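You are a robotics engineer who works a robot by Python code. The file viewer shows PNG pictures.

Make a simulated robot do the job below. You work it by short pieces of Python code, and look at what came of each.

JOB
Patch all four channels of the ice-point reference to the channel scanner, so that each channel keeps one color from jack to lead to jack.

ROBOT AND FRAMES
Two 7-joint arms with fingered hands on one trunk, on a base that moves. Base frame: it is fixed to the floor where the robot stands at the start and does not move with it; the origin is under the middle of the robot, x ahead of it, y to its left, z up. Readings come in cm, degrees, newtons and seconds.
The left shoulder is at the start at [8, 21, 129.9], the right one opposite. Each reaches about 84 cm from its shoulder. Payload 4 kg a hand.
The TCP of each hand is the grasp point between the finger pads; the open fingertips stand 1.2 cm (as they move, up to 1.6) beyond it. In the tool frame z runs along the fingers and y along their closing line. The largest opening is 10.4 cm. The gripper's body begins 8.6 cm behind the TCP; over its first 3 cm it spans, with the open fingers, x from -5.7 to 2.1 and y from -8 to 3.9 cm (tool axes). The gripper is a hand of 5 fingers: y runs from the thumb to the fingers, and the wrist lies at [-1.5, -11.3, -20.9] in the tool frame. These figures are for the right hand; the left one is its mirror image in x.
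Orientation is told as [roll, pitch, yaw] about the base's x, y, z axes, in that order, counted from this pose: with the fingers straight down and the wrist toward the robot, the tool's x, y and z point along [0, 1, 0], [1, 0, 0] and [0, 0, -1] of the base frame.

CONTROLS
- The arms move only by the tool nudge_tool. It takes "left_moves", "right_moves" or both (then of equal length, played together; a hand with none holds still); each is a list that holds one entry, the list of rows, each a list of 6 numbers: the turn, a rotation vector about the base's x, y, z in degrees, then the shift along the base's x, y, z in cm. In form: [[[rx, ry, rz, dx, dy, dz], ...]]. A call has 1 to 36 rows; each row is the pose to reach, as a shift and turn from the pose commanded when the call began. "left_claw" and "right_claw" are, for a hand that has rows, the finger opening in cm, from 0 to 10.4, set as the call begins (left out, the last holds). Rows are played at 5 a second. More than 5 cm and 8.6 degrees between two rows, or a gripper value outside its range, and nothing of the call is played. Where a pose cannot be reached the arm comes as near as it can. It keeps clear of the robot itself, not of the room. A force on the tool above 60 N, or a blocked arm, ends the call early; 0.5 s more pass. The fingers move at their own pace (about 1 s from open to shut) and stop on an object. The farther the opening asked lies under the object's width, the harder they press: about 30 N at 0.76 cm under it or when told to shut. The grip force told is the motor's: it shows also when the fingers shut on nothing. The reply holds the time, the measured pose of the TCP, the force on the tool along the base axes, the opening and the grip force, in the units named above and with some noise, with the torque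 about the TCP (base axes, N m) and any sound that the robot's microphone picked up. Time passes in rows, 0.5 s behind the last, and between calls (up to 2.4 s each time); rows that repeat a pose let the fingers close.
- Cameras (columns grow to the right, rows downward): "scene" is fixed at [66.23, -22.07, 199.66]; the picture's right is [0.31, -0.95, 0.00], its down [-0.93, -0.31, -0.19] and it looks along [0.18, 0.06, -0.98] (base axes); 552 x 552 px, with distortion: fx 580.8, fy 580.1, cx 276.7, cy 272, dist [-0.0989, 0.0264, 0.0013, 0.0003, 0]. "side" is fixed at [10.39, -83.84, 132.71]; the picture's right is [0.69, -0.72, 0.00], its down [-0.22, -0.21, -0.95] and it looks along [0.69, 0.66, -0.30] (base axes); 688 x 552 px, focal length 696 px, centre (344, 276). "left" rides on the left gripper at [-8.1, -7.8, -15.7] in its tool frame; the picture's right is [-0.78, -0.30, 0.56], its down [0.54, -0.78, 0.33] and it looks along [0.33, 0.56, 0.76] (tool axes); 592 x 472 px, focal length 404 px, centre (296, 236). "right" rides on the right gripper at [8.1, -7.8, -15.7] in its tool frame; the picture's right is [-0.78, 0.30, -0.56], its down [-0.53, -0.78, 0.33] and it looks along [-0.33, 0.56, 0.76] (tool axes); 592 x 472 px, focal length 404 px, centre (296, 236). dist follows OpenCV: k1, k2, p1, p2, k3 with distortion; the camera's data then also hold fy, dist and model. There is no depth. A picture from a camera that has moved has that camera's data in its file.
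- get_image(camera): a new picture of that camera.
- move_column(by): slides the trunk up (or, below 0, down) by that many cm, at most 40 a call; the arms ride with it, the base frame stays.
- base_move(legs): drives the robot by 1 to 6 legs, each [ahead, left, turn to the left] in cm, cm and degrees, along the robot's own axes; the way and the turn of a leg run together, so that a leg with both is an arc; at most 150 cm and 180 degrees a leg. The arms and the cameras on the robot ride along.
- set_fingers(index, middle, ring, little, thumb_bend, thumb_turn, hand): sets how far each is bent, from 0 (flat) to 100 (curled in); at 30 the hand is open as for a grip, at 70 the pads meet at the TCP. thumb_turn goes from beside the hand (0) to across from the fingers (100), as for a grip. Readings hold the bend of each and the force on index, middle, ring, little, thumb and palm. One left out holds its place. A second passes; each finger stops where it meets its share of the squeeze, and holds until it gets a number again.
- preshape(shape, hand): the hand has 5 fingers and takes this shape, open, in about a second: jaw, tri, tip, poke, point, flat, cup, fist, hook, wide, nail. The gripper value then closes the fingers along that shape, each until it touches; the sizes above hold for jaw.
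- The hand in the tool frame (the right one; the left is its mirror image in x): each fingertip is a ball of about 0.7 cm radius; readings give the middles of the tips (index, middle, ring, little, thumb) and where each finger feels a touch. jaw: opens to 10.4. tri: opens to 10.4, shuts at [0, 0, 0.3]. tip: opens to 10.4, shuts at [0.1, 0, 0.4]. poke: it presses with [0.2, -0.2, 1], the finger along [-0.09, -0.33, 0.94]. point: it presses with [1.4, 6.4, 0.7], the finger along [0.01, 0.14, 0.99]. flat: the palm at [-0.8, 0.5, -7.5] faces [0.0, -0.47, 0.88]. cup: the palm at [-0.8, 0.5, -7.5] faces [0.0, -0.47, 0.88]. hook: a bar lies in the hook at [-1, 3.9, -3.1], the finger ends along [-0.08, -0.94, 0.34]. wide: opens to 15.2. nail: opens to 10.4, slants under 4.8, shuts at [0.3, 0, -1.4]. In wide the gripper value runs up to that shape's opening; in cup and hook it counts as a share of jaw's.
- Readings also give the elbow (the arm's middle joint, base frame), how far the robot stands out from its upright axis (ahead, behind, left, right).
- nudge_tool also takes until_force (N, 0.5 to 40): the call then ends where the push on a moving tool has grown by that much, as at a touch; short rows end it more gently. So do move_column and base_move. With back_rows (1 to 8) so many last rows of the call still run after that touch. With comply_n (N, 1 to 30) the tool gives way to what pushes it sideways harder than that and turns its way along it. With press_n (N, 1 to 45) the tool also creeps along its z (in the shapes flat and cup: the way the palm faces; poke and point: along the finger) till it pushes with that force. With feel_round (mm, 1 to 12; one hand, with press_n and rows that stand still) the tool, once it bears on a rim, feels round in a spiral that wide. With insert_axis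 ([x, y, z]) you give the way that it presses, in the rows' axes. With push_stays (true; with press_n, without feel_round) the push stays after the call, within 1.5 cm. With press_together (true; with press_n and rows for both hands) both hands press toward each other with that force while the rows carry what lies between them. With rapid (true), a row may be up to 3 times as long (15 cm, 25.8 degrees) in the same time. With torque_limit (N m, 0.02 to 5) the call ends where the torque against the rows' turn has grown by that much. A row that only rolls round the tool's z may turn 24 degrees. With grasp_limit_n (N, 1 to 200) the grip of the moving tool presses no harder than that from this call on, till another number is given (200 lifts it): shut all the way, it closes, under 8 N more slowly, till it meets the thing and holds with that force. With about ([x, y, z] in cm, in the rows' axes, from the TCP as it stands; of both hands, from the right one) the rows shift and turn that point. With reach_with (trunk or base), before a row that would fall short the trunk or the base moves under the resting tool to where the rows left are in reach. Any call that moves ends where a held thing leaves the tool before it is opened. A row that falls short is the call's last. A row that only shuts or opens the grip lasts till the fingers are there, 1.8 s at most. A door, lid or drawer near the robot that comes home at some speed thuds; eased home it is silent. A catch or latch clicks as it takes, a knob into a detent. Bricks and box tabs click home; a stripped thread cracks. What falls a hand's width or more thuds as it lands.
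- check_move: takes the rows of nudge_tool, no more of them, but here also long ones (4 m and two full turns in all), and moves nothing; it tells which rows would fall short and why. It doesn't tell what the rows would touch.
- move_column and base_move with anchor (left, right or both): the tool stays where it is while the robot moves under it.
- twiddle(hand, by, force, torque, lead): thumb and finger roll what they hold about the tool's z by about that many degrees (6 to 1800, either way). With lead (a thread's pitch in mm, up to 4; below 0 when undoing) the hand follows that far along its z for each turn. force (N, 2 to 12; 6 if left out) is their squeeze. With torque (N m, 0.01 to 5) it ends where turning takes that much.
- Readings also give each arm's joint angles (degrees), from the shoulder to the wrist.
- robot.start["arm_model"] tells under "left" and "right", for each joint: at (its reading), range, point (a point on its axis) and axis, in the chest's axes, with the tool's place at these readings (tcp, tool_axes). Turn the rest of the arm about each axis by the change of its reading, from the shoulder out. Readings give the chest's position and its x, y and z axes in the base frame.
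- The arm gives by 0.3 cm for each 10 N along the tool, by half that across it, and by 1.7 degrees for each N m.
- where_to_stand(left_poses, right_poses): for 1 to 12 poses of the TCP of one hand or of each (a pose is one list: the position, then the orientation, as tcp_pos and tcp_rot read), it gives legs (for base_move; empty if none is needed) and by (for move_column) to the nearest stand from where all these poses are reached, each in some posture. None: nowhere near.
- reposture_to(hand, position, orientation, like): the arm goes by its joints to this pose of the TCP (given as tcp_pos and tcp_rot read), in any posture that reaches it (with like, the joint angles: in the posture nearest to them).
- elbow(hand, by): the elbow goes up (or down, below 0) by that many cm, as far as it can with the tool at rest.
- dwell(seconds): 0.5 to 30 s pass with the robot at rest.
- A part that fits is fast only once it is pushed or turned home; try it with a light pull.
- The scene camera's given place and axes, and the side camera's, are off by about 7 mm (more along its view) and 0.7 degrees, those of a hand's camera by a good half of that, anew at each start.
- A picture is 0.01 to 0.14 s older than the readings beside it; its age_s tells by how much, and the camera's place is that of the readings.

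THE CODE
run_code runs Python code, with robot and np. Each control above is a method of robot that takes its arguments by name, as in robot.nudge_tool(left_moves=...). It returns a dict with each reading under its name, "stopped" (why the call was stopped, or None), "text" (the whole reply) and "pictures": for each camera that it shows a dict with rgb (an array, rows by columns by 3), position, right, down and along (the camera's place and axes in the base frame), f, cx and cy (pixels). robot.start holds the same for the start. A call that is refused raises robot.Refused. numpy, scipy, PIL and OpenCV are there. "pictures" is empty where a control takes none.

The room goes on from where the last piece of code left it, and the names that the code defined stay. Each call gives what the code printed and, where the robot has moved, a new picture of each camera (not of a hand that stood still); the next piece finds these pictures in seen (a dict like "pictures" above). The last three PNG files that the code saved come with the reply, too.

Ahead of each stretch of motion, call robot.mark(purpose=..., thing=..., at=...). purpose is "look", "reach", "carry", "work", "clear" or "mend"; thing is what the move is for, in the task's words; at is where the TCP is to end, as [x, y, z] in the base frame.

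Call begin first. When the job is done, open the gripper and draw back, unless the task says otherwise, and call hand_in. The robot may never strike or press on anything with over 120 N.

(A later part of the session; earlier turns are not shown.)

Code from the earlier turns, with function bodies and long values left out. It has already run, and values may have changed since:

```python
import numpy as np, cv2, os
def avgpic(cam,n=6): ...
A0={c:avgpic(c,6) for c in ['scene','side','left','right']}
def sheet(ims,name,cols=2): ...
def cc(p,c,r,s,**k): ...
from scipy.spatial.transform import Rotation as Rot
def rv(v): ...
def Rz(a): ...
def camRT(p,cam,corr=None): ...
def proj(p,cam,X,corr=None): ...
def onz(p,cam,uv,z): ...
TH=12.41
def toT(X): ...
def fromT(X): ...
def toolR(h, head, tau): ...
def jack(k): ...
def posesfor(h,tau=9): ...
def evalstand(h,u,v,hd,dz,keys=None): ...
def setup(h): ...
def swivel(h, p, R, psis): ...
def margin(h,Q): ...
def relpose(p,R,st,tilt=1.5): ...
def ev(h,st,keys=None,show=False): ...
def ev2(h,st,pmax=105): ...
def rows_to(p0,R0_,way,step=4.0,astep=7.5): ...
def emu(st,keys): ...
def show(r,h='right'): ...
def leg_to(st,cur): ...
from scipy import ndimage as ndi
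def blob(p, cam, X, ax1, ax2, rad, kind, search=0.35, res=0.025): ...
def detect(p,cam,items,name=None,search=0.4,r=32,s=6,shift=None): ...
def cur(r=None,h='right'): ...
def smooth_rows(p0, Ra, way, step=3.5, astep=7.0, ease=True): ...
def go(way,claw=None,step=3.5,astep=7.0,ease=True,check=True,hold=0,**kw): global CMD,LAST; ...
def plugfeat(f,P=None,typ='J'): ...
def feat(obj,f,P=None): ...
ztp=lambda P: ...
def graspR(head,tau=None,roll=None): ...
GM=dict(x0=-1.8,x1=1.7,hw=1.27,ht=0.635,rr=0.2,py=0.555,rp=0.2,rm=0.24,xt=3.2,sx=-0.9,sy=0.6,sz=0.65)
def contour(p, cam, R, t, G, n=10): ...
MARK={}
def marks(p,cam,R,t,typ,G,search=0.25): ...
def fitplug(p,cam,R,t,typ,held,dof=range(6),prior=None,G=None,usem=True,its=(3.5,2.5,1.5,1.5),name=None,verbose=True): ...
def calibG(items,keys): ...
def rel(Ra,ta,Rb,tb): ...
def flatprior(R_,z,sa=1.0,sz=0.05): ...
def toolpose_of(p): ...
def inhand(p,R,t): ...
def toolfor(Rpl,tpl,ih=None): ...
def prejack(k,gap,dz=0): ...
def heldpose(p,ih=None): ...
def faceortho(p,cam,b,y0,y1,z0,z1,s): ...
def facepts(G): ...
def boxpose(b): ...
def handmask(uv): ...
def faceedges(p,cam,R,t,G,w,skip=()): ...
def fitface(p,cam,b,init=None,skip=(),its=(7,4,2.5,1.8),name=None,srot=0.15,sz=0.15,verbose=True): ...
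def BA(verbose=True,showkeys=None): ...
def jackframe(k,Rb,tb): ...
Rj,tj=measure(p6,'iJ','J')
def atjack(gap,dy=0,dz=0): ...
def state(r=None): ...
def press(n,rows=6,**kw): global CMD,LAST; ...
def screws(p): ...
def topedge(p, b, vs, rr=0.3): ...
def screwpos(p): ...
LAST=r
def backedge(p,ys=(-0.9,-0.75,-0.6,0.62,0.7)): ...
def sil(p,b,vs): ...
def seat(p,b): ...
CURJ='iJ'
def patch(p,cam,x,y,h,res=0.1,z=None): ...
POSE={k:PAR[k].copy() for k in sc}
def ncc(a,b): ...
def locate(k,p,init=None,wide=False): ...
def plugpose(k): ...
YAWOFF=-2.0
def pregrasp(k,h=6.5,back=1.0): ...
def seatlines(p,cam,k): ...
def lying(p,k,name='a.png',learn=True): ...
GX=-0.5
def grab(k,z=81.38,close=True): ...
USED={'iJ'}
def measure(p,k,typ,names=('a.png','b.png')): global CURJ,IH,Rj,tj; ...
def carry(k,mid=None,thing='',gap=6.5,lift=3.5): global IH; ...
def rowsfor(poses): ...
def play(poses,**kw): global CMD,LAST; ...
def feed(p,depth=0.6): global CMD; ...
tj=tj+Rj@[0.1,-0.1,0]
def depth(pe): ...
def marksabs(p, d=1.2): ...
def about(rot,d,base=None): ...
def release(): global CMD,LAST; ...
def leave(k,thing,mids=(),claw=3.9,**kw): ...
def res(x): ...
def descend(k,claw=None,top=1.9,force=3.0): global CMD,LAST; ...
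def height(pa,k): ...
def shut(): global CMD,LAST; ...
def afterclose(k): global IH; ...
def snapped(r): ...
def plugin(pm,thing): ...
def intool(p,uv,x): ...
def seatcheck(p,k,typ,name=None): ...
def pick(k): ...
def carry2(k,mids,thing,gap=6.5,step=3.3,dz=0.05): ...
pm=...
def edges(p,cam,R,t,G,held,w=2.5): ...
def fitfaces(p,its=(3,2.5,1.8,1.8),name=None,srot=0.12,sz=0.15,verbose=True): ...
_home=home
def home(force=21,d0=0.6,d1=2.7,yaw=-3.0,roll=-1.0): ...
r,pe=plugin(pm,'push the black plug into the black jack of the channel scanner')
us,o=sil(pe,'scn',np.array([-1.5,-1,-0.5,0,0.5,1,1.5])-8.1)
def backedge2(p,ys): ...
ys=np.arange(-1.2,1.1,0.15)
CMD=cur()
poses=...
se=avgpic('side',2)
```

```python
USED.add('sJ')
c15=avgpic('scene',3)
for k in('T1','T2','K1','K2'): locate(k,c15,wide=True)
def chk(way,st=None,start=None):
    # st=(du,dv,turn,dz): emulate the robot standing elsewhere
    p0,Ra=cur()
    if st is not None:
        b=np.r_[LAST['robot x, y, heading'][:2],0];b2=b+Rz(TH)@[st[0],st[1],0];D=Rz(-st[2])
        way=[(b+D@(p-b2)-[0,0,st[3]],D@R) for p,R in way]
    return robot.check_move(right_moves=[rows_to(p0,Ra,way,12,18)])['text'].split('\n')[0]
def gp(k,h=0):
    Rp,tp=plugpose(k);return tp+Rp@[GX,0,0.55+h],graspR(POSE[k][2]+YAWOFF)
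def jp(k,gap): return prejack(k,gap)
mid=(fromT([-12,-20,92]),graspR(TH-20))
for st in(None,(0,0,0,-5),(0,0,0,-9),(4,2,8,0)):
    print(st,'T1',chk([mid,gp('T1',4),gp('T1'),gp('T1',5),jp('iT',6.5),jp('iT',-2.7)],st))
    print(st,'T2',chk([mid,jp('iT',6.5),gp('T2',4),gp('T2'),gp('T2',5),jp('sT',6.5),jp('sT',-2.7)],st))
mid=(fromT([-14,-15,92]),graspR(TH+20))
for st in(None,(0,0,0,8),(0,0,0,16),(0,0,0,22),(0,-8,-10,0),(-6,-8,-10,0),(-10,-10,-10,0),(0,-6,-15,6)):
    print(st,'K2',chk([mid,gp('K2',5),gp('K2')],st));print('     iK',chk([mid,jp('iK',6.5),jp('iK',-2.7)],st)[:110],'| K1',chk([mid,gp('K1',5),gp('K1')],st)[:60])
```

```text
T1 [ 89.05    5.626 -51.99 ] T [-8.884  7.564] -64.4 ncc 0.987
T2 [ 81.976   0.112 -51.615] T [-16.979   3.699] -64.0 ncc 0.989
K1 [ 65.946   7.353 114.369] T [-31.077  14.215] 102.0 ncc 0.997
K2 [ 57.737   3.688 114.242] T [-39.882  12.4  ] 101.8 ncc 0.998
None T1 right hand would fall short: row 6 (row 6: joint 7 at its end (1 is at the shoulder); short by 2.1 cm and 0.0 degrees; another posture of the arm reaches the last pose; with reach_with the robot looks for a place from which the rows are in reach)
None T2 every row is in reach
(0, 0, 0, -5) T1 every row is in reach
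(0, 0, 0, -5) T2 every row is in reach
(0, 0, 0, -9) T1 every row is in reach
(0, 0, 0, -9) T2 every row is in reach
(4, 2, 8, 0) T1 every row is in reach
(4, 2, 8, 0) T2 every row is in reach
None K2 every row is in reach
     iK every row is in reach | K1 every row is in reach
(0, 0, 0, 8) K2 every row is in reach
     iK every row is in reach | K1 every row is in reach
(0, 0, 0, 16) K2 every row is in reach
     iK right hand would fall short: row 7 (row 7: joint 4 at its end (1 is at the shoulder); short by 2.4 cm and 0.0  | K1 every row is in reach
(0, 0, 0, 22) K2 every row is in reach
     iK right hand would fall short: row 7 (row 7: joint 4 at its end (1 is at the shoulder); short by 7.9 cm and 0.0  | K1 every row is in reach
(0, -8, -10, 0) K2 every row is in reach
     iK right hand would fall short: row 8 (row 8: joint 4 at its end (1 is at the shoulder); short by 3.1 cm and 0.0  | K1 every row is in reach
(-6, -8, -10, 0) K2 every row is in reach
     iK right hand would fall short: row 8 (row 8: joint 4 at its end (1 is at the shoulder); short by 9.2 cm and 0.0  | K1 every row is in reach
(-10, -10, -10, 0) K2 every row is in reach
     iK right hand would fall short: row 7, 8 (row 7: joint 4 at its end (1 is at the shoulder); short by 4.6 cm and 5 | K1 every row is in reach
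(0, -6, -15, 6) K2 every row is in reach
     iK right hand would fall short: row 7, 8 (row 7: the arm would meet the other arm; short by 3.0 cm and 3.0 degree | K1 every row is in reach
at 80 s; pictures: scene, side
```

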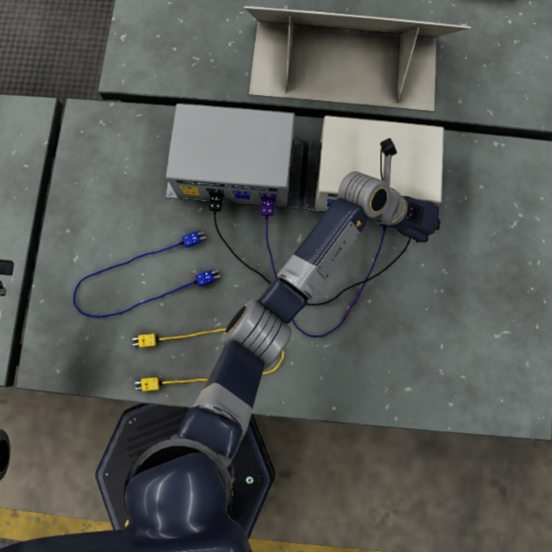

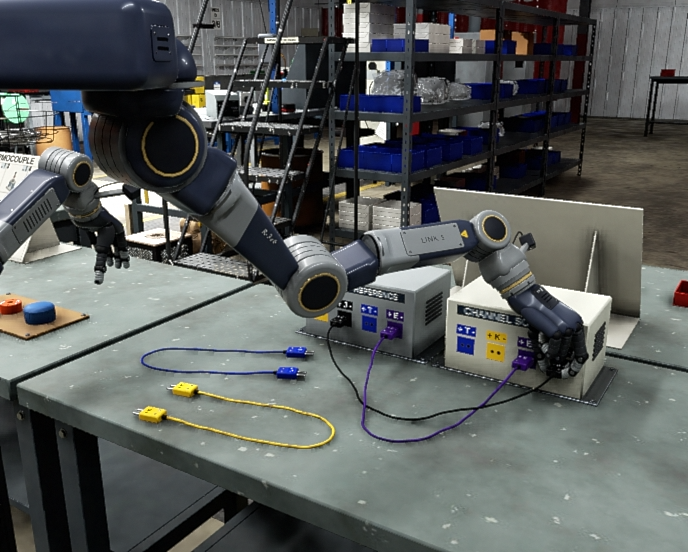

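```python
bT=toT([*LAST['robot x, y, heading'][:2],0])[0];hd=LAST['robot x, y, heading'][2]-TH
for st in((0,0,0,-6),(0,0,0,-8),(3,2,8,0),(3,1,5,-4)):
    full=(bT[0]+st[0],bT[1]+st[1],hd+st[2],-6+st[3])
    Q=swivel('right',*relpose(*gp('T1'),full,0),np.arange(30,136,15));print(st);print(np.c_[Q,margin('right',Q)].round(0))
    print(' T1',chk([(fromT([-12,-20,92]),graspR(TH-20)),gp('T1',4),gp('T1',-0.3),gp('T1',5),jp('iT',6.5),jp('iT',-2.7)],st))
    print(' K2',chk([mid,gp('K2',5),gp('K2',-0.3),gp('K2',6),jp('iK',6.5),jp('iK',-2.7)],st));print(' K1',chk([mid,gp('K1',5),gp('K1')],st))
```

```text
(0, 0, 0, -6)
[[  -2.   63.   33.   24.  -41. -122.  171.   34.  -19.  115.   -7.]
 [  -4.   65.   48.   24.  -57. -119.  169.   34.  -18.  116.   -4.]
 [  -6.   68.   64.   24.  -72. -116.  167.   35.  -16.  118.   -1.]
 [  -7.   71.   79.   24.  -87. -113.  167.   36.  -15.  120.    2.]
 [  -7.   74.   94.   24. -102. -110.  167.   36.  -15.  122.    5.]
 [  -7.   77.  108.   24. -116. -107.  168.   37.  -16.  124.    4.]
 [  -5.   80.  123.   24. -130. -104.  170.   37.  -16.  126.    2.]
 [  -3.   82.  137.   24. -145. -102.  172.   38.  -18.  127.   -0.]]
 T1 every row is in reach
 K2 right hand would fall short: row 6, 7, 8, 9, 10, 11 (row 6: the arm would meet the robot's body; short by 0.9 cm and 2.0 degrees; another posture of the arm reaches the last pose; with reach_with the robot looks for a place from which the rows are in reach)
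 K1 every row is in reach
(0, 0, 0, -8)
[[  -3.   63.   33.   28.  -42. -125.  169.   34.  -19.  115.  -10.]
 [  -6.   66.   49.   28.  -59. -122.  167.   34.  -17.  116.   -7.]
 [  -8.   69.   64.   28.  -74. -119.  165.   35.  -15.  118.   -4.]
 [  -9.   72.   79.   28.  -89. -115.  164.   36.  -15.  120.   -0.]
 [  -9.   76.   94.   28. -103. -112.  165.   36.  -14.  123.    3.]
 [  -9.   79.  108.   28. -117. -108.  166.   37.  -15.  125.    6.]
 [  -7.   82.  122.   28. -131. -105.  168.   37.  -16.  127.    4.]
 [  -5.   85.  137.   28. -145. -103.  171.   38.  -17.  129.    1.]]
 T1 every row is in reach
 K2 right hand would fall short: row 6, 7, 8, 9, 10, 11, 12 (row 6: the arm would meet the robot's body; short by 3.6 cm and 8.0 degrees; another posture of the arm reaches the last pose; with reach_with the robot looks for a place from which the rows are in reach)
 K1 every row is in reach
(3, 2, 8, 0)
[[   1.   47.   38.   44.  -45. -120.  163.   29.  -20.  108.   -5.]
 [  -4.   51.   56.   44.  -60. -116.  159.   30.  -18.  110.   -1.]
 [  -7.   56.   71.   44.  -75. -111.  157.   32.  -16.  113.    4.]
 [  -8.   62.   86.   44.  -89. -105.  156.   34.  -15.  116.   10.]
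 [  -8.   67.  100.   44. -103. -100.  156.   35.  -15.  119.   15.]
 [  -6.   73.  113.   44. -117.  -94.  158.   36.  -16.  122.   14.]
 [  -3.   77.  126.   44. -131.  -90.  162.   37.  -18.  125.   10.]
 [   0.   82.  139.   44. -145.  -86.  166.   38.  -20.  127.    6.]]
 T1 every row is in reach
 K2 every row is in reach
 K1 every row is in reach
(3, 1, 5, -4)
[[  -3.   51.   37.   45.  -46. -126.  163.   30.  -18.  110.  -11.]
 [  -8.   55.   54.   45.  -62. -121.  159.   31.  -16.  112.   -6.]
 [ -12.   60.   70.   45.  -77. -116.  156.   33.  -14.  114.   -1.]
 [ -13.   66.   84.   45.  -91. -110.  156.   34.  -13.  117.    5.]
 [ -13.   71.   98.   45. -104. -104.  156.   35.  -13.  121.   11.]
 [ -11.   77.  112.   45. -118.  -99.  159.   36.  -13.  124.   13.]
 [  -9.   82.  125.   45. -131.  -94.  162.   37.  -15.  127.   10.]
 [  -5.   86.  138.   45. -145.  -90.  166.   38.  -17.  130.    6.]]
 T1 every row is in reach
 K2 right hand would fall short: row 6, 7, 8, 9, 10, 11, 12 (row 6: the arm would meet the robot's body; short by 6.7 cm and 14.0 degrees; another posture of the arm reaches the last pose; with reach_with the robot looks for a place from which the rows are in reach)
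 K1 every row is in reach
at 80 s; pictures: scene, side
```

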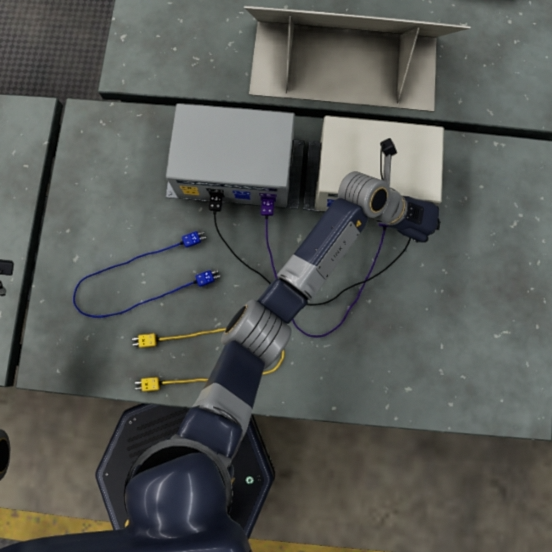

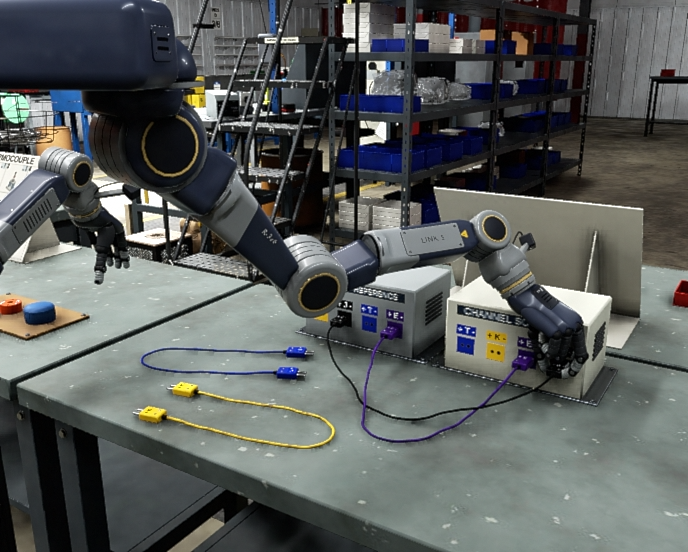

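```python
sA=A0['side']
for uv in[(73,427),(96,437),(54,420)]: print('leg top',uv,toT(onz(sA,'side',uv,76.3)))
print('poster foot',toT(onz(sA,'side',(80,247),80)),'knob',toT(onz(sA,'side',(40,320),80)),'board',toT(onz(sA,'side',(88,317),80)))
print('base outline',[np.linalg.norm(onz(c15,'scene',uv,22)[:2]-np.array(LAST['robot x, y, heading'][:2])).round(1) for uv in[(124,410),(96,476),(253,417),(275,485)]],bT)
st=(3,2,8,0)
print(' T2',chk([(fromT([-12,-20,92]),graspR(TH-20)),jp('iT',6.5),gp('T2',4),gp('T2',-0.3),gp('T2',5),jp('sT',6.5),jp('sT',-2.7)],st))
print(' K',chk([mid,gp('K1',5),gp('K1',-0.3),gp('K1',8),jp('sK',6.5),jp('sK',-2.7)],st))
print(LAST['stands out'],toT(LAST['left_tcp_pos']))
```

```text
leg top (73, 427) [[-44.123  26.247  76.3  ]]
leg top (96, 437) [[-44.238  20.622  76.3  ]]
leg top (54, 420) [[-44.288  30.768  76.3  ]]
poster foot [[ 20.739 106.177  80.   ]] knob [[-22.764  63.778  80.   ]] board [[-16.233  56.707  80.   ]]
base outline [np.float64(27.6), np.float64(27.1), np.float64(26.8), np.float64(26.5)] [-67.71   11.143   0.   ]
 T2 every row is in reach
 K every row is in reach
[64.5, 27.0, 28.8, 78.6] [[-20.136  43.26   93.49 ]]
at 80 s; pictures: scene, side
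```

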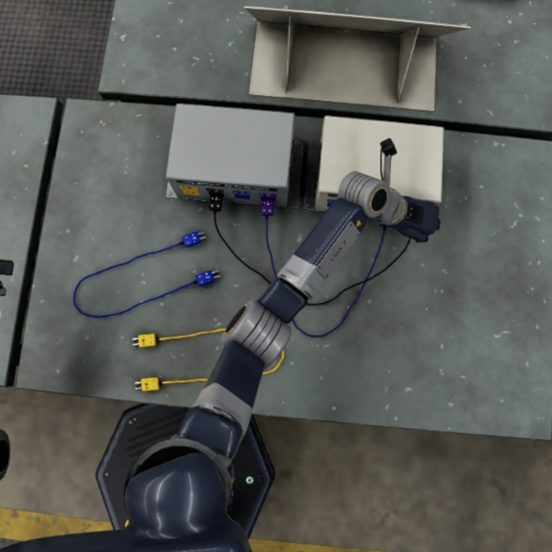

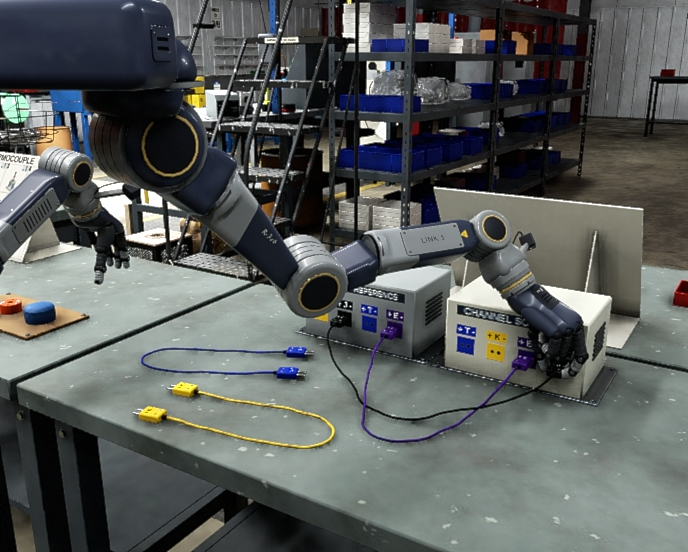

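```python
for st in((2,0,12,0),(0,0,15,0),(1,0,18,0)):
    full=(bT[0]+st[0],bT[1]+st[1],hd+st[2],-6+st[3])
    Q=swivel('right',*relpose(*gp('T1'),full,0),np.arange(30,136,15));print(st,margin('right',Q).round(0),Q[0,3].round())
    m0=(fromT([-14,-15,92]),graspR(TH-20))
    print(' T1',chk([m0,gp('T1',4),gp('T1',-0.3),gp('T1',5),jp('iT',6.5),jp('iT',-2.7),gp('T2',4),gp('T2',-0.3),gp('T2',5),jp('sT',6.5),jp('sT',-2.7)],st))
    print(' K2',chk([mid,gp('K2',5),gp('K2',-0.3),gp('K2',6),jp('iK',6.5),jp('iK',-2.7)],st));print(' K1',chk([mid,gp('K1',5),gp('K1',-0.3),gp('K1',8),jp('sK',6.5),jp('sK',-2.7)],st))
```

```text
(2, 0, 12, 0) [-5. -1.  4.  9. 14. 12.  9.  5.] 43.0
 T1 every row is in reach
 K2 every row is in reach
 K1 every row is in reach
(0, 0, 15, 0) [-4.  0.  5. 10. 14. 12.  9.  5.] 38.0
 T1 every row is in reach
 K2 every row is in reach
 K1 every row is in reach
(1, 0, 18, 0) [-5. -1.  5. 11. 16. 16. 12.  7.] 45.0
 T1 every row is in reach
 K2 every row is in reach
 K1 every row is in reach
at 80 s; pictures: scene, side
```

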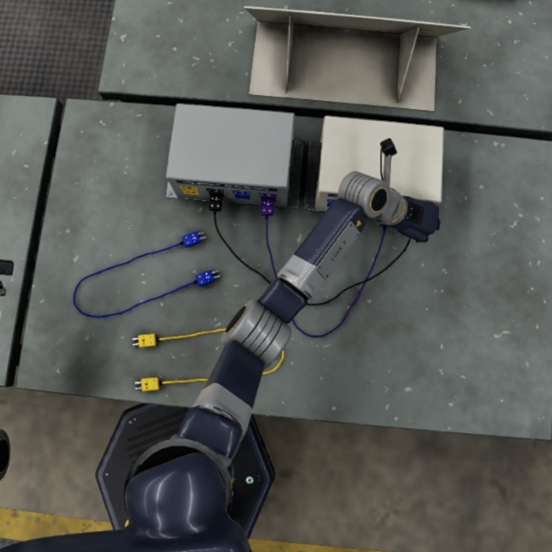

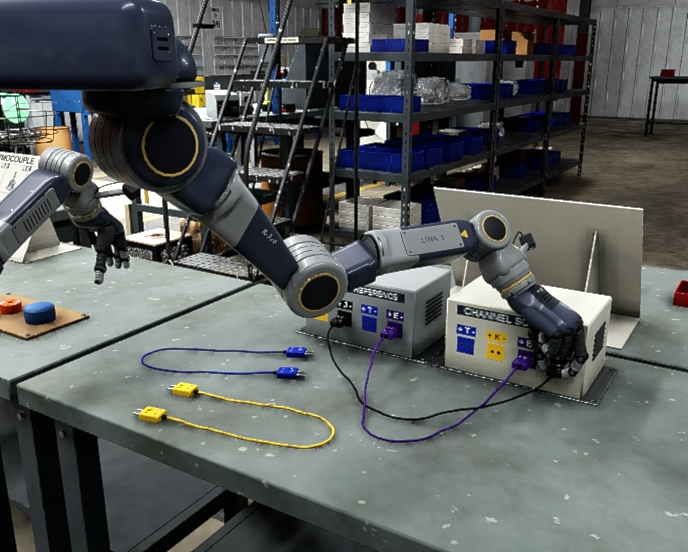

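```python
def release():
    global LAST,CMD
    F=Rj.T@np.array(LAST['right_ft_force']);f=-F[0]
    if f>3:
        d=Rj@np.array([-(f-0.5)/17,np.clip(F[1]/17,-0.25,0.25),0])
        r=robot.nudge_tool(right_moves=[[[0.,0.,0.,*map(float,d)]]]);LAST=r
        print('unloaded F',Rj.T@np.array(r['right_ft_force']),'T',toT(cur(r)[0])[0])
    CMD=cur()
robot.mark(purpose='clear',thing='black plug in the channel scanner',at=[float(x) for x in CMD[0]+Rj@[-3,0,4]])
release();p,R=CMD
robot.mark(purpose='reach',thing='plug of the blue lead',at=[float(x) for x in gp('T1')[0]])
r=go([(p+Rj@[-0.9,0,2.6],R),(fromT([-6,-36,91]),rv([0,0,-3])@R),(fromT([-16,-18,92]),graspR(TH-38))],claw=3.3,step=3.8)
leg=leg_to((bT[0]+2,bT[1],hd+12),LAST['robot x, y, heading']);print(leg)
r=robot.base_move(legs=[leg]);LAST=r;show(r);CMD=cur()
```

```text
unloaded F [-4.862 -5.386  0.09 ] T [ -1.776 -37.933  86.   ]
rows 9 err [0.005 0.07  0.16 ] [-0.39  -0.589  0.515]
t 82.9 stopped None
 tcp [ 87.6  -20.8   92.16] T [-15.98  -17.933  92.16 ] rot [7.7, -2.1, -115.1] F [-1.5, -0.1, 0.2] M [-0.01, -0.02, -0.01]
 grip 3.39 0.0 ff [0.0, 0.0, 0.0, 0.0, 0.0, 0.1] bend [57.0, 58.0, 95.0, 96.0, 56.0, 100.0]
 tips [[0.85, 2.28, 0.43], [-0.86, 2.26, 0.42], [-2.46, -0.74, -5.48], [-3.65, -0.79, -6.29], [-0.12, -2.49, 0.3]]
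 q [6.9, 33.4, 34.0, 87.9, -63.8, -115.3, 92.6] elbow [62.73, -4.96, 97.99]
 base [30.85, -3.52, 39.5] chest [31.04, -2.78, 123.83] [0.771, 0.6368, -0.0027] left [70.53, 38.03, 93.29]
[1.6655416194054342, -1.0781327977335398, 11.899999999999991]
t 84.2 stopped None
 tcp [92.03 -8.32 92.04] T [-8.971 -6.697 92.04 ] rot [7.5, -2.0, -103.2] F [0.2, 0.5, 0.5] M [0.01, 0.0, -0.01]
 grip 3.39 0.1 ff [0.0, 0.0, 0.0, 0.0, 0.0, 0.0] bend [57.0, 58.0, 95.0, 96.0, 56.0, 100.0]
 tips [[0.85, 2.28, 0.43], [-0.86, 2.26, 0.42], [-2.46, -0.74, -5.48], [-3.65, -0.79, -6.29], [-0.12, -2.49, 0.3]]
 q [7.1, 33.5, 33.9, 87.7, -63.8, -115.3, 92.5] elbow [64.12, 2.01, 98.3]
 base [32.73, -2.21, 51.7] chest [33.01, -2.48, 123.91] [0.6227, 0.7825, -0.002] left [63.15, 45.76, 93.38]
at 84 s; pictures: scene, right, left, side
```

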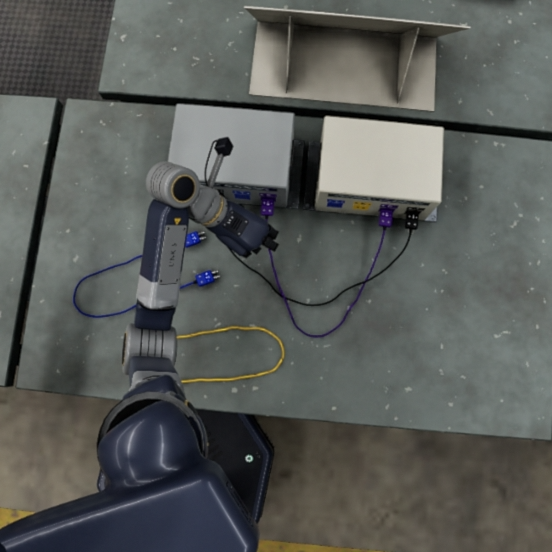

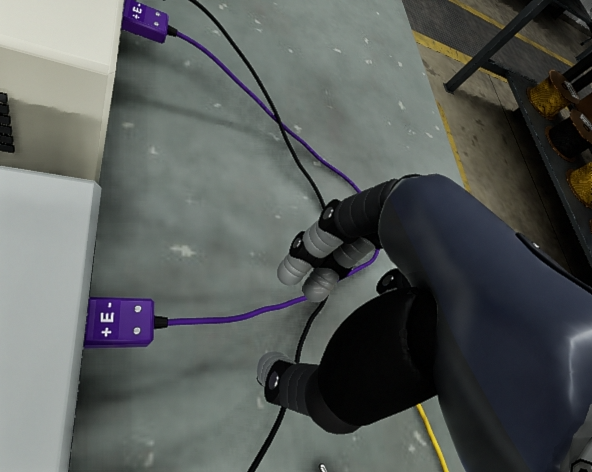

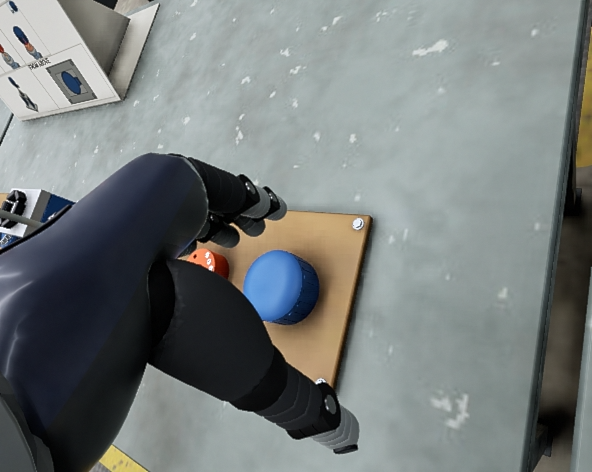

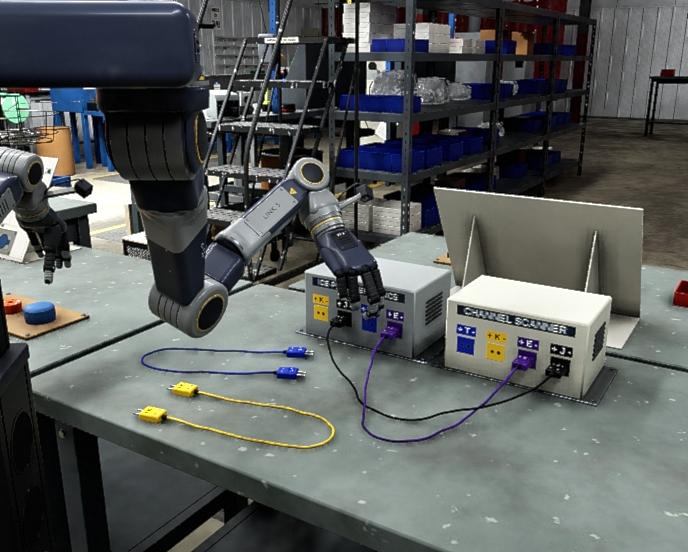

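```python
pgp=pregrasp('T1',h=4.2);p,R=CMD;w=Rot.from_matrix(pgp[1]@R.T).as_rotvec(degrees=True)
r=go([(fromT([-10,6,90]),rv(w*0.8)@R),pgp],claw=3.9,step=3.3,astep=6)
pg=avgpic('right',2);R1,t1=lying(pg,'T1')
pt,Rt=toolpose_of(pg);print('pic-reading',pt-cur()[0]);CMD=(pt,Rt)
c16=avgpic('scene',3);s16=avgpic('side',3)
sheet([cc(c16,proj(c16,'scene',jack('sJ'))[0]+[0,5],20,16,gain=1.8,lines=seatlines(c16,'scene','sJ')),cc(s16,proj(s16,'side',jack('sJ'))[0]+[-5,3],20,16,gain=1.8,lines=seatlines(s16,'side','sJ'))],'b.png',2)
```

```text
rows 9 err [ 0.103  0.142 -0.144] [-0.096  0.301 -0.014]
t 86.5 stopped None
 tcp [88.23  6.95 85.38] T [-9.401  9.033 85.38 ] rot [6.9, -2.3, -144.0] F [0.5, -0.2, 0.2] M [0.02, -0.01, 0.0]
 grip 3.9 0.0 ff [0.1, 0.0, 0.0, 0.0, 0.0, 0.0] bend [55.0, 55.0, 95.0, 96.0, 55.0, 100.0]
 tips [[0.83, 2.63, 0.36], [-0.84, 2.63, 0.43], [-2.46, -0.74, -5.48], [-3.65, -0.79, -6.29], [-0.05, -2.8, 0.23]]
 q [-8.6, 64.1, 83.5, 51.3, -89.8, -110.6, 151.9] elbow [65.84, 14.93, 110.55]
 base [32.73, -2.2, 51.7] chest [33.06, -2.33, 124.02] [0.6228, 0.7824, -0.003] left [63.16, 45.85, 93.33]
  fit n 76 2 rms 0.51 sd [0.257 0.006 0.005] marks [-0.1  0.9  0.7 -2.5]
T1 change [ 0.     0.    -0.084 -0.065  0.001  0.   ]
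{'p': (0.5794459290802526, 0.6505195086076919), 'm': (0.5269201183458783, -0.7663019211962823)}
pic-reading [ 0.037 -0.017 -0.168]
at 86 s; pictures: scene, right, side, a.png, b.png
```

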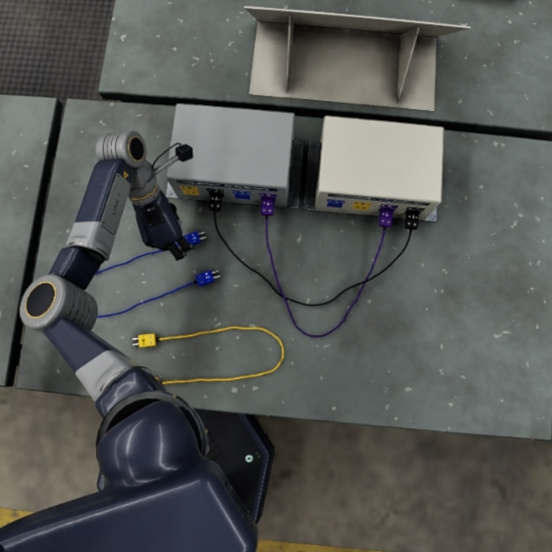

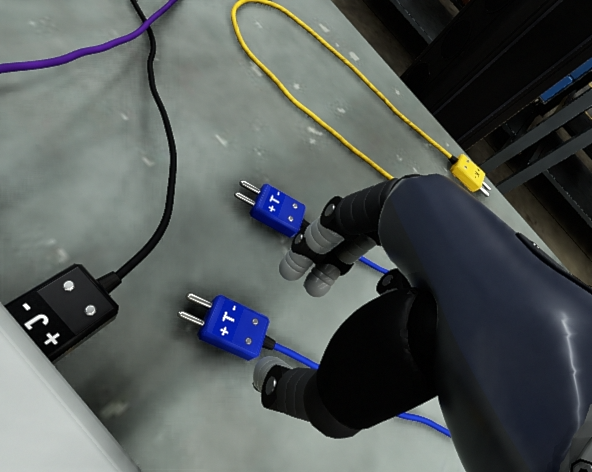

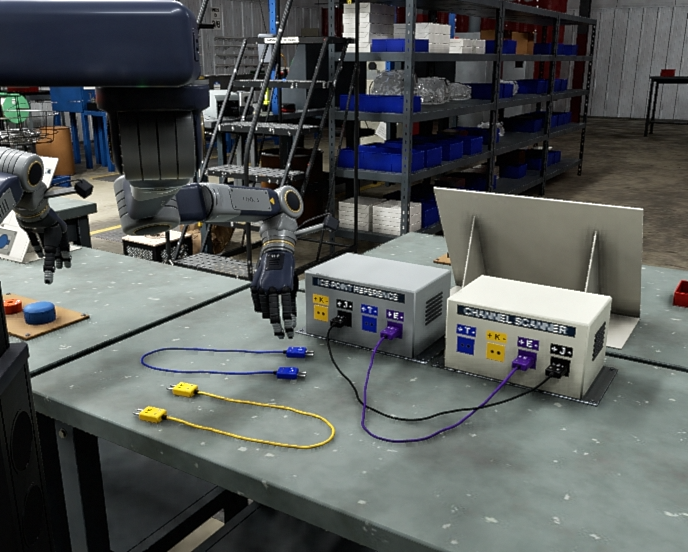

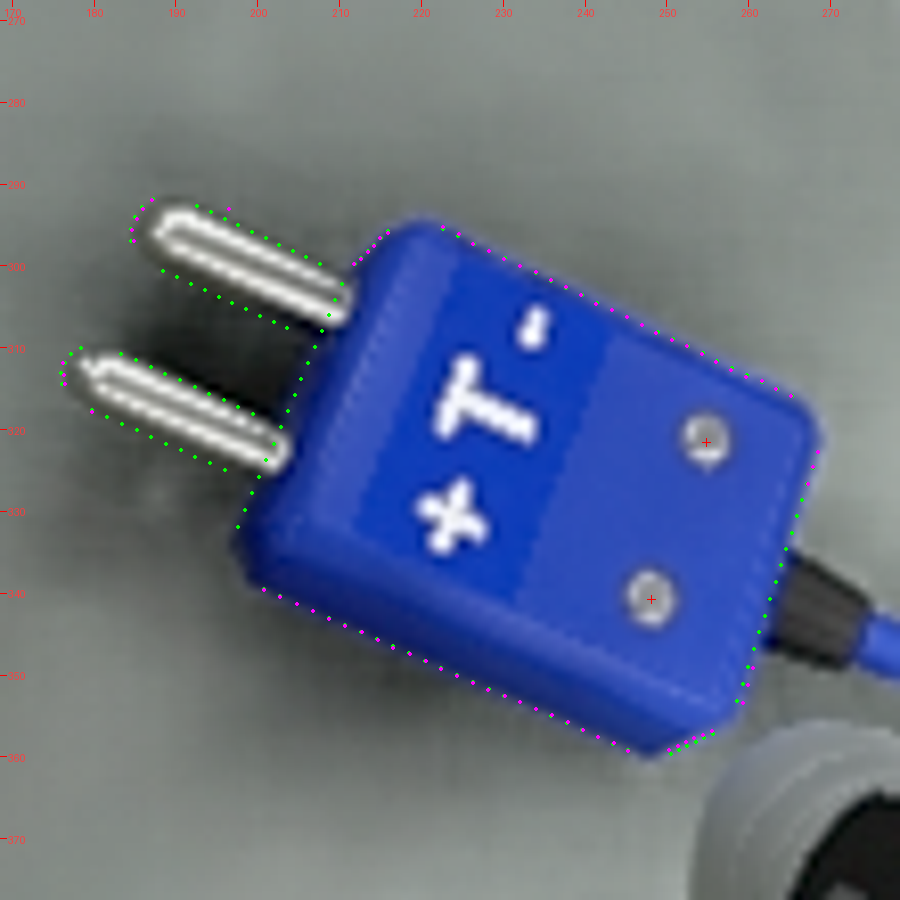

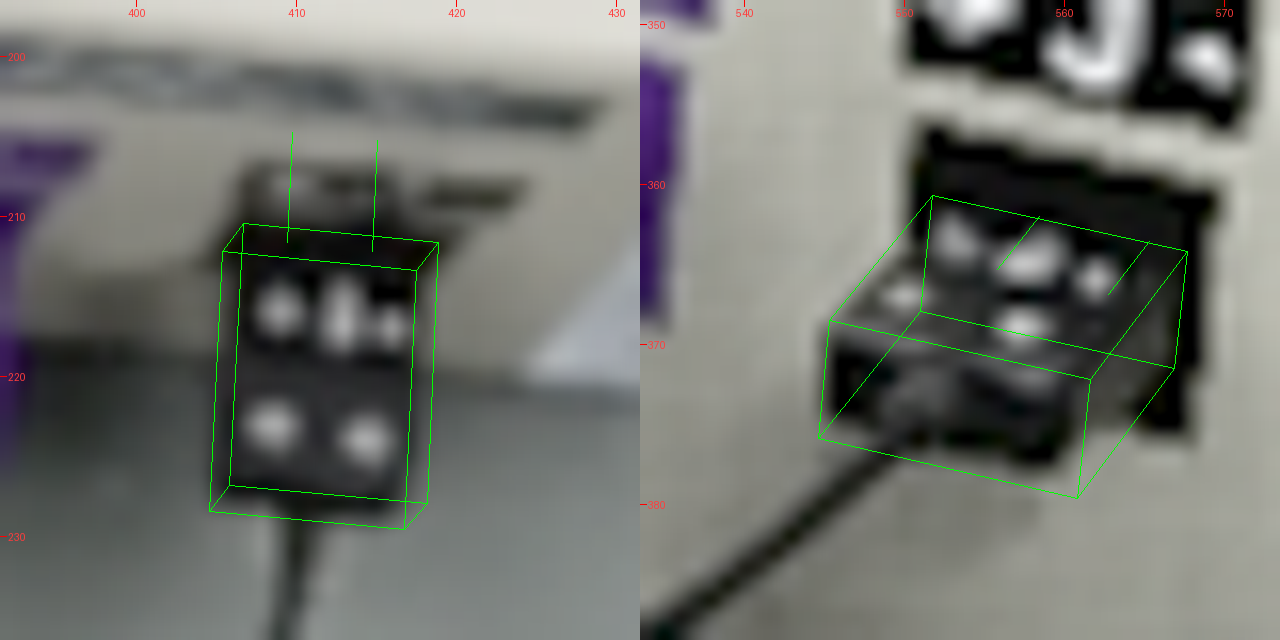

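```python
ok=pick('T1');print(ok)
```

```text
t 89.7 stopped stopped in row 13 (right hand): the force on the tool changed by as much as was asked; the commanded pose now lies on the row's line, as far along as the tool got
 tcp [88.6   6.05 81.32] T [-9.233  8.075 81.32 ] rot [6.9, -1.8, -144.0] F [0.9, -0.4, 0.0] M [-0.01, 0.01, 0.02]
 grip 3.93 0.0 ff [0.0, 0.0, 0.1, 0.1, 0.0, 0.0] bend [55.0, 55.0, 95.0, 96.0, 54.0, 100.0]
 tips [[0.83, 2.63, 0.36], [-0.84, 2.63, 0.43], [-2.46, -0.74, -5.48], [-3.65, -0.79, -6.29], [-0.05, -2.8, 0.23]]
 q [-5.6, 61.2, 85.5, 46.4, -88.6, -105.6, 154.7] elbow [66.79, 13.72, 109.3]
 base [32.73, -2.2, 51.7] chest [33.03, -2.3, 123.94] [0.6228, 0.7823, -0.003] left [63.18, 45.87, 93.32]
  fit n 77 4 rms 0.77 sd [0.255 0.27  0.237 0.016 0.019 0.043] marks [ 1.8 -0.2  0.8 -1.9 -0.2  0.5 -0.6  3.1]
tcp in plug frame [-0.565 -0.108  0.427] yaw -1.7702851893217653 
 tips [[0.21050746042270516, -2.773144479499764, 0.24994518975689886], [-1.438292798590809, -2.724364744215444, -0.01878829103010967], [-0.49019854559187415, 2.6828409134175257, 0.10551228499189227]]
t 91.4 stopped None
 tcp [88.59  6.04 81.31] T [-9.245  8.067 81.31 ] rot [6.9, -1.9, -144.0] F [0.4, 0.6, -0.1] M [-0.02, -0.01, 0.02]
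 grip 1.75 29.9 ff [15.1, 13.7, 0.1, 0.0, 28.7, 0.0] bend [64.0, 64.0, 99.0, 100.0, 61.0, 100.0]
 tips [[0.81, 1.54, 0.42], [-0.92, 1.47, 0.28], [-2.52, -0.65, -6.07], [-3.56, -0.83, -6.77], [-0.01, -1.86, 0.33]]
 q [-5.6, 61.2, 85.5, 46.3, -88.6, -105.6, 154.7] elbow [66.72, 13.76, 109.57]
 base [32.73, -2.2, 51.7] chest [33.02, -2.3, 123.94] [0.6228, 0.7824, -0.003] left [63.17, 45.86, 93.34]
  fit n 25 4 rms 0.74 sd [0.654 0.55  0.278 0.022 0.032 0.06 ] marks [ 0.6  1.5  0.5 -0.7 -0.1 -0.  -0.7  2.5]
[ 0.376  0.302 -1.44   0.077  0.161  0.017] IH [ 0.478 -0.195  0.544]
True
at 91 s; pictures: scene, right, side, a.png, c.png
```

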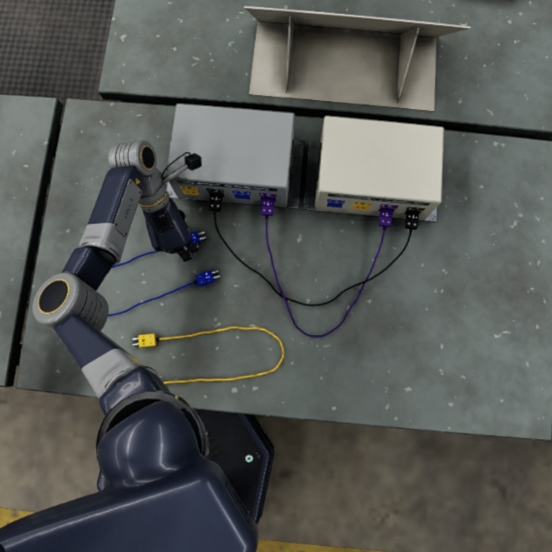

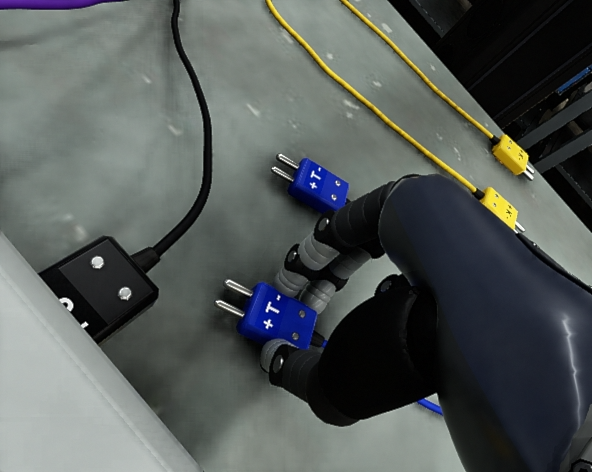

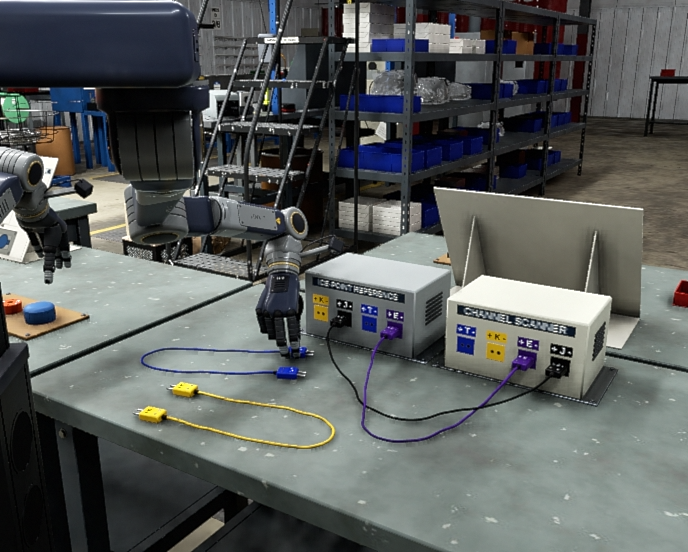

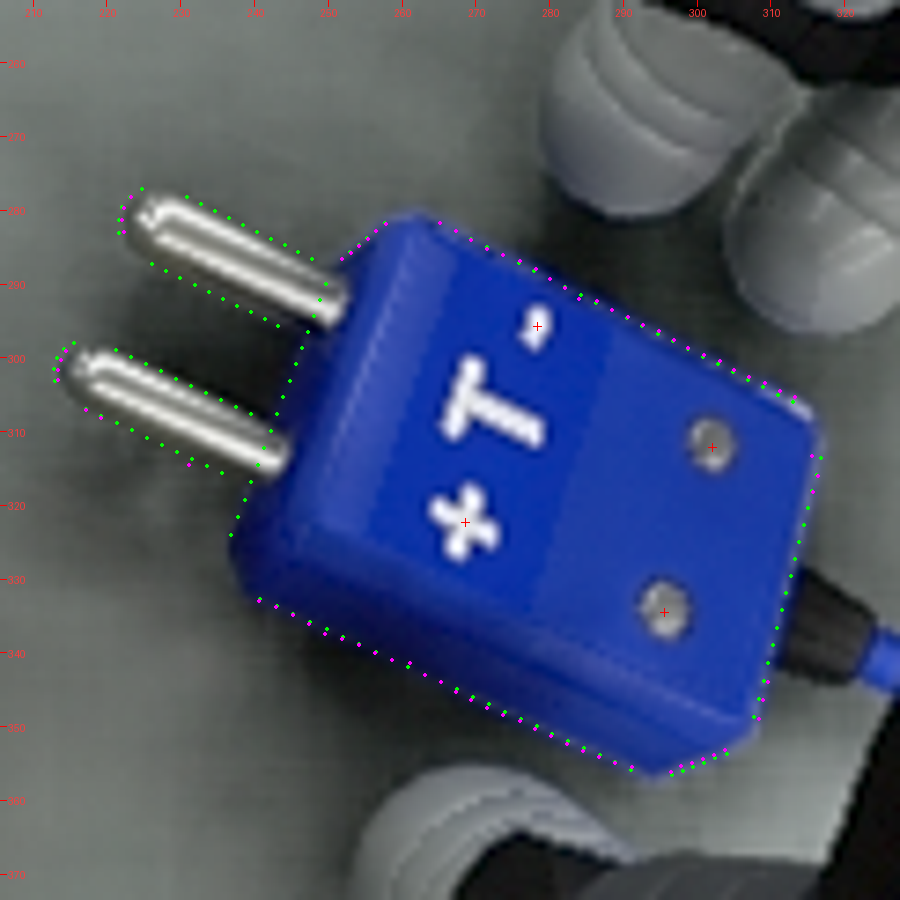

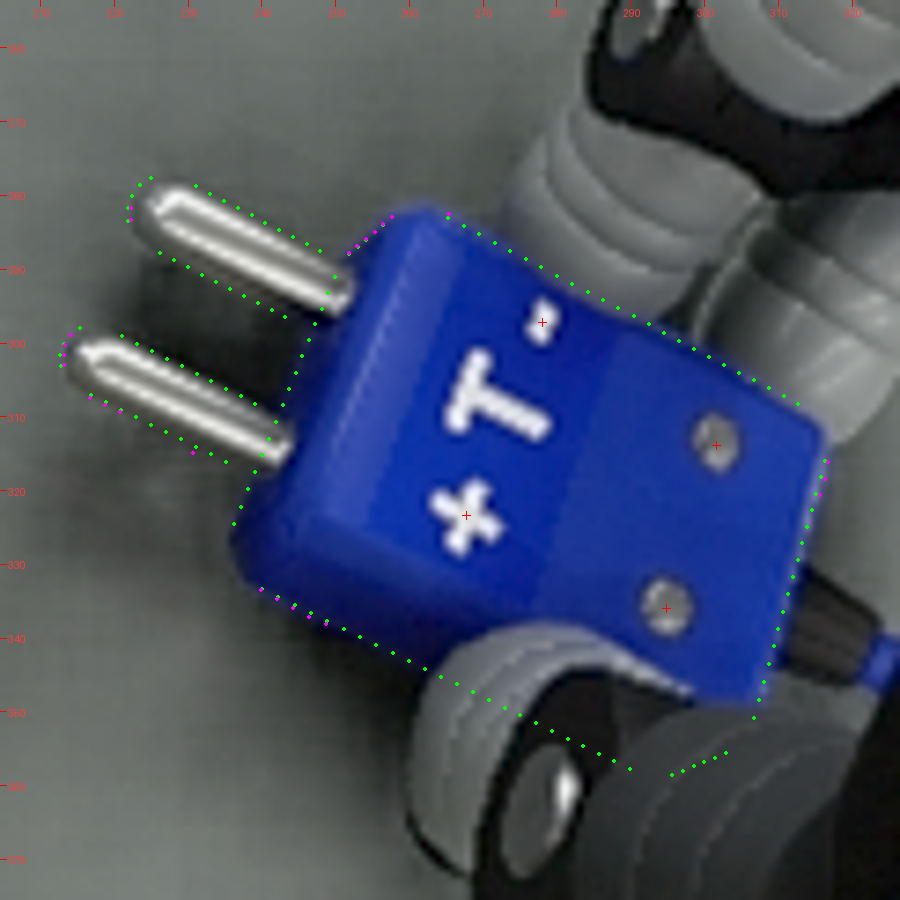

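```python
def relearn(p,k,held):
    pt,Rt=toolpose_of(p);Rp,tp=plugpose(k);tp=tp.copy();tp[2]=pt[2]-0.6
    R1,t1=fitplug(p,'right',Rp,tp,k[0],held,dof=[2,3,4],usem=False,its=(5,3.5,2,1.5))
    mk=marks(p,'right',R1,t1,k[0],GM);print([(m[0],(m[1]+m[3])[:2]) for m in mk]);return R1,t1,mk
pb=avgpic('right',2);R1,t1,mk=relearn(pb,'T1',True);print(inhand(pb,R1,t1)[1],MARK)
MARK['T']={m[0]:tuple(map(float,(m[1]+m[3])[:2])) for m in mk if m[0] in 'pm'};IH=inhand(pb,R1,t1)
r=carry2('iT',[(0,-9.8,8.4,85.0),(0.45,-10.8,4.5,89),(0.95,-10.3,-2,88.5)],'plug of the blue lead to the blue jack of the ice-point reference')
if not r['stopped']:
    pm=avgpic('right',3);measure(pm,'iT','T');print(IH[1])
```

```text
fit n 28 2 rms 0.76 sd [0.253 0.006 0.007] marks [ 0.2  1.2 -0.9 -0.7]
[('s+', array([-0.896,  0.591])), ('s-', array([-0.908, -0.597])), ('p', array([0.588, 0.642])), ('m', array([ 0.53 , -0.799]))]
[ 0.428 -0.148  0.652] {'J': {'p': (0.595, 0.65), 'm': (0.535, -0.767)}, 'E': {'p': (0.5799410667270524, 0.6819926752429504), 'm': (0.5333751855418065, -0.7724718086887173)}, 'T': {'p': (0.5794459290802526, 0.6505195086076919), 'm': (0.5269201183458783, -0.7663019211962823)}}
rows 12 err [-0.038 -0.01   0.104] [-0.032 -0.269 -0.107]
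t 94.3 stopped None
 tcp [89.94 -4.78 86.18] T [-10.252  -2.79   86.18 ] rot [7.2, -1.9, -78.8] F [0.8, 0.4, 0.3] M [0.0, 0.01, -0.02]
 grip 1.39 29.6 ff [10.3, 16.9, 0.1, 0.1, 26.8, 0.0] bend [69.0, 63.0, 100.0, 100.0, 62.0, 100.0]
 tips [[0.83, 1.03, 0.3], [-0.56, 1.61, 0.39], [-2.48, -0.48, -6.6], [-3.63, -0.51, -7.12], [-1.35, -1.62, -0.01]]
 q [-33.2, 44.1, 88.4, 95.6, -79.3, -76.5, 75.8] elbow [54.04, 11.53, 102.3]
 base [32.73, -2.2, 51.7] chest [33.05, -2.38, 123.91] [0.6228, 0.7824, -0.0025] left [63.16, 45.87, 93.34]
  fit n 25 3 rms 6.08 sd [0.962 0.934 0.393 0.088 0.05  0.112] marks [ 0.4  0.1  0.1 30.4 -0.3 19.8]
 plug change in hand [  1.72  -11.183   9.648   0.039   0.327   0.871]
  face n [('ice', 95), ('scn', 18)] inl 109 rms 0.4 x [ 0.035 -0.083  0.202  0.026 -0.056  0.018] sd [0.091 0.054 0.03  0.021 0.027 0.039]
 plug in jack frame: rot [  1.535 -11.41    9.506] tip mid [-6.554  0.838  1.55 ]  jack vs model [ 0.081 -0.038  0.022]
 picture pose - reading [ 0.133 -0.077 -0.108] [-0.028 -0.08   0.149]  reading - cmd [-0.039 -0.001  0.104]
[ 0.568 -0.447 -0.218]
at 95 s; pictures: scene, right, side, a.png, b.png
```

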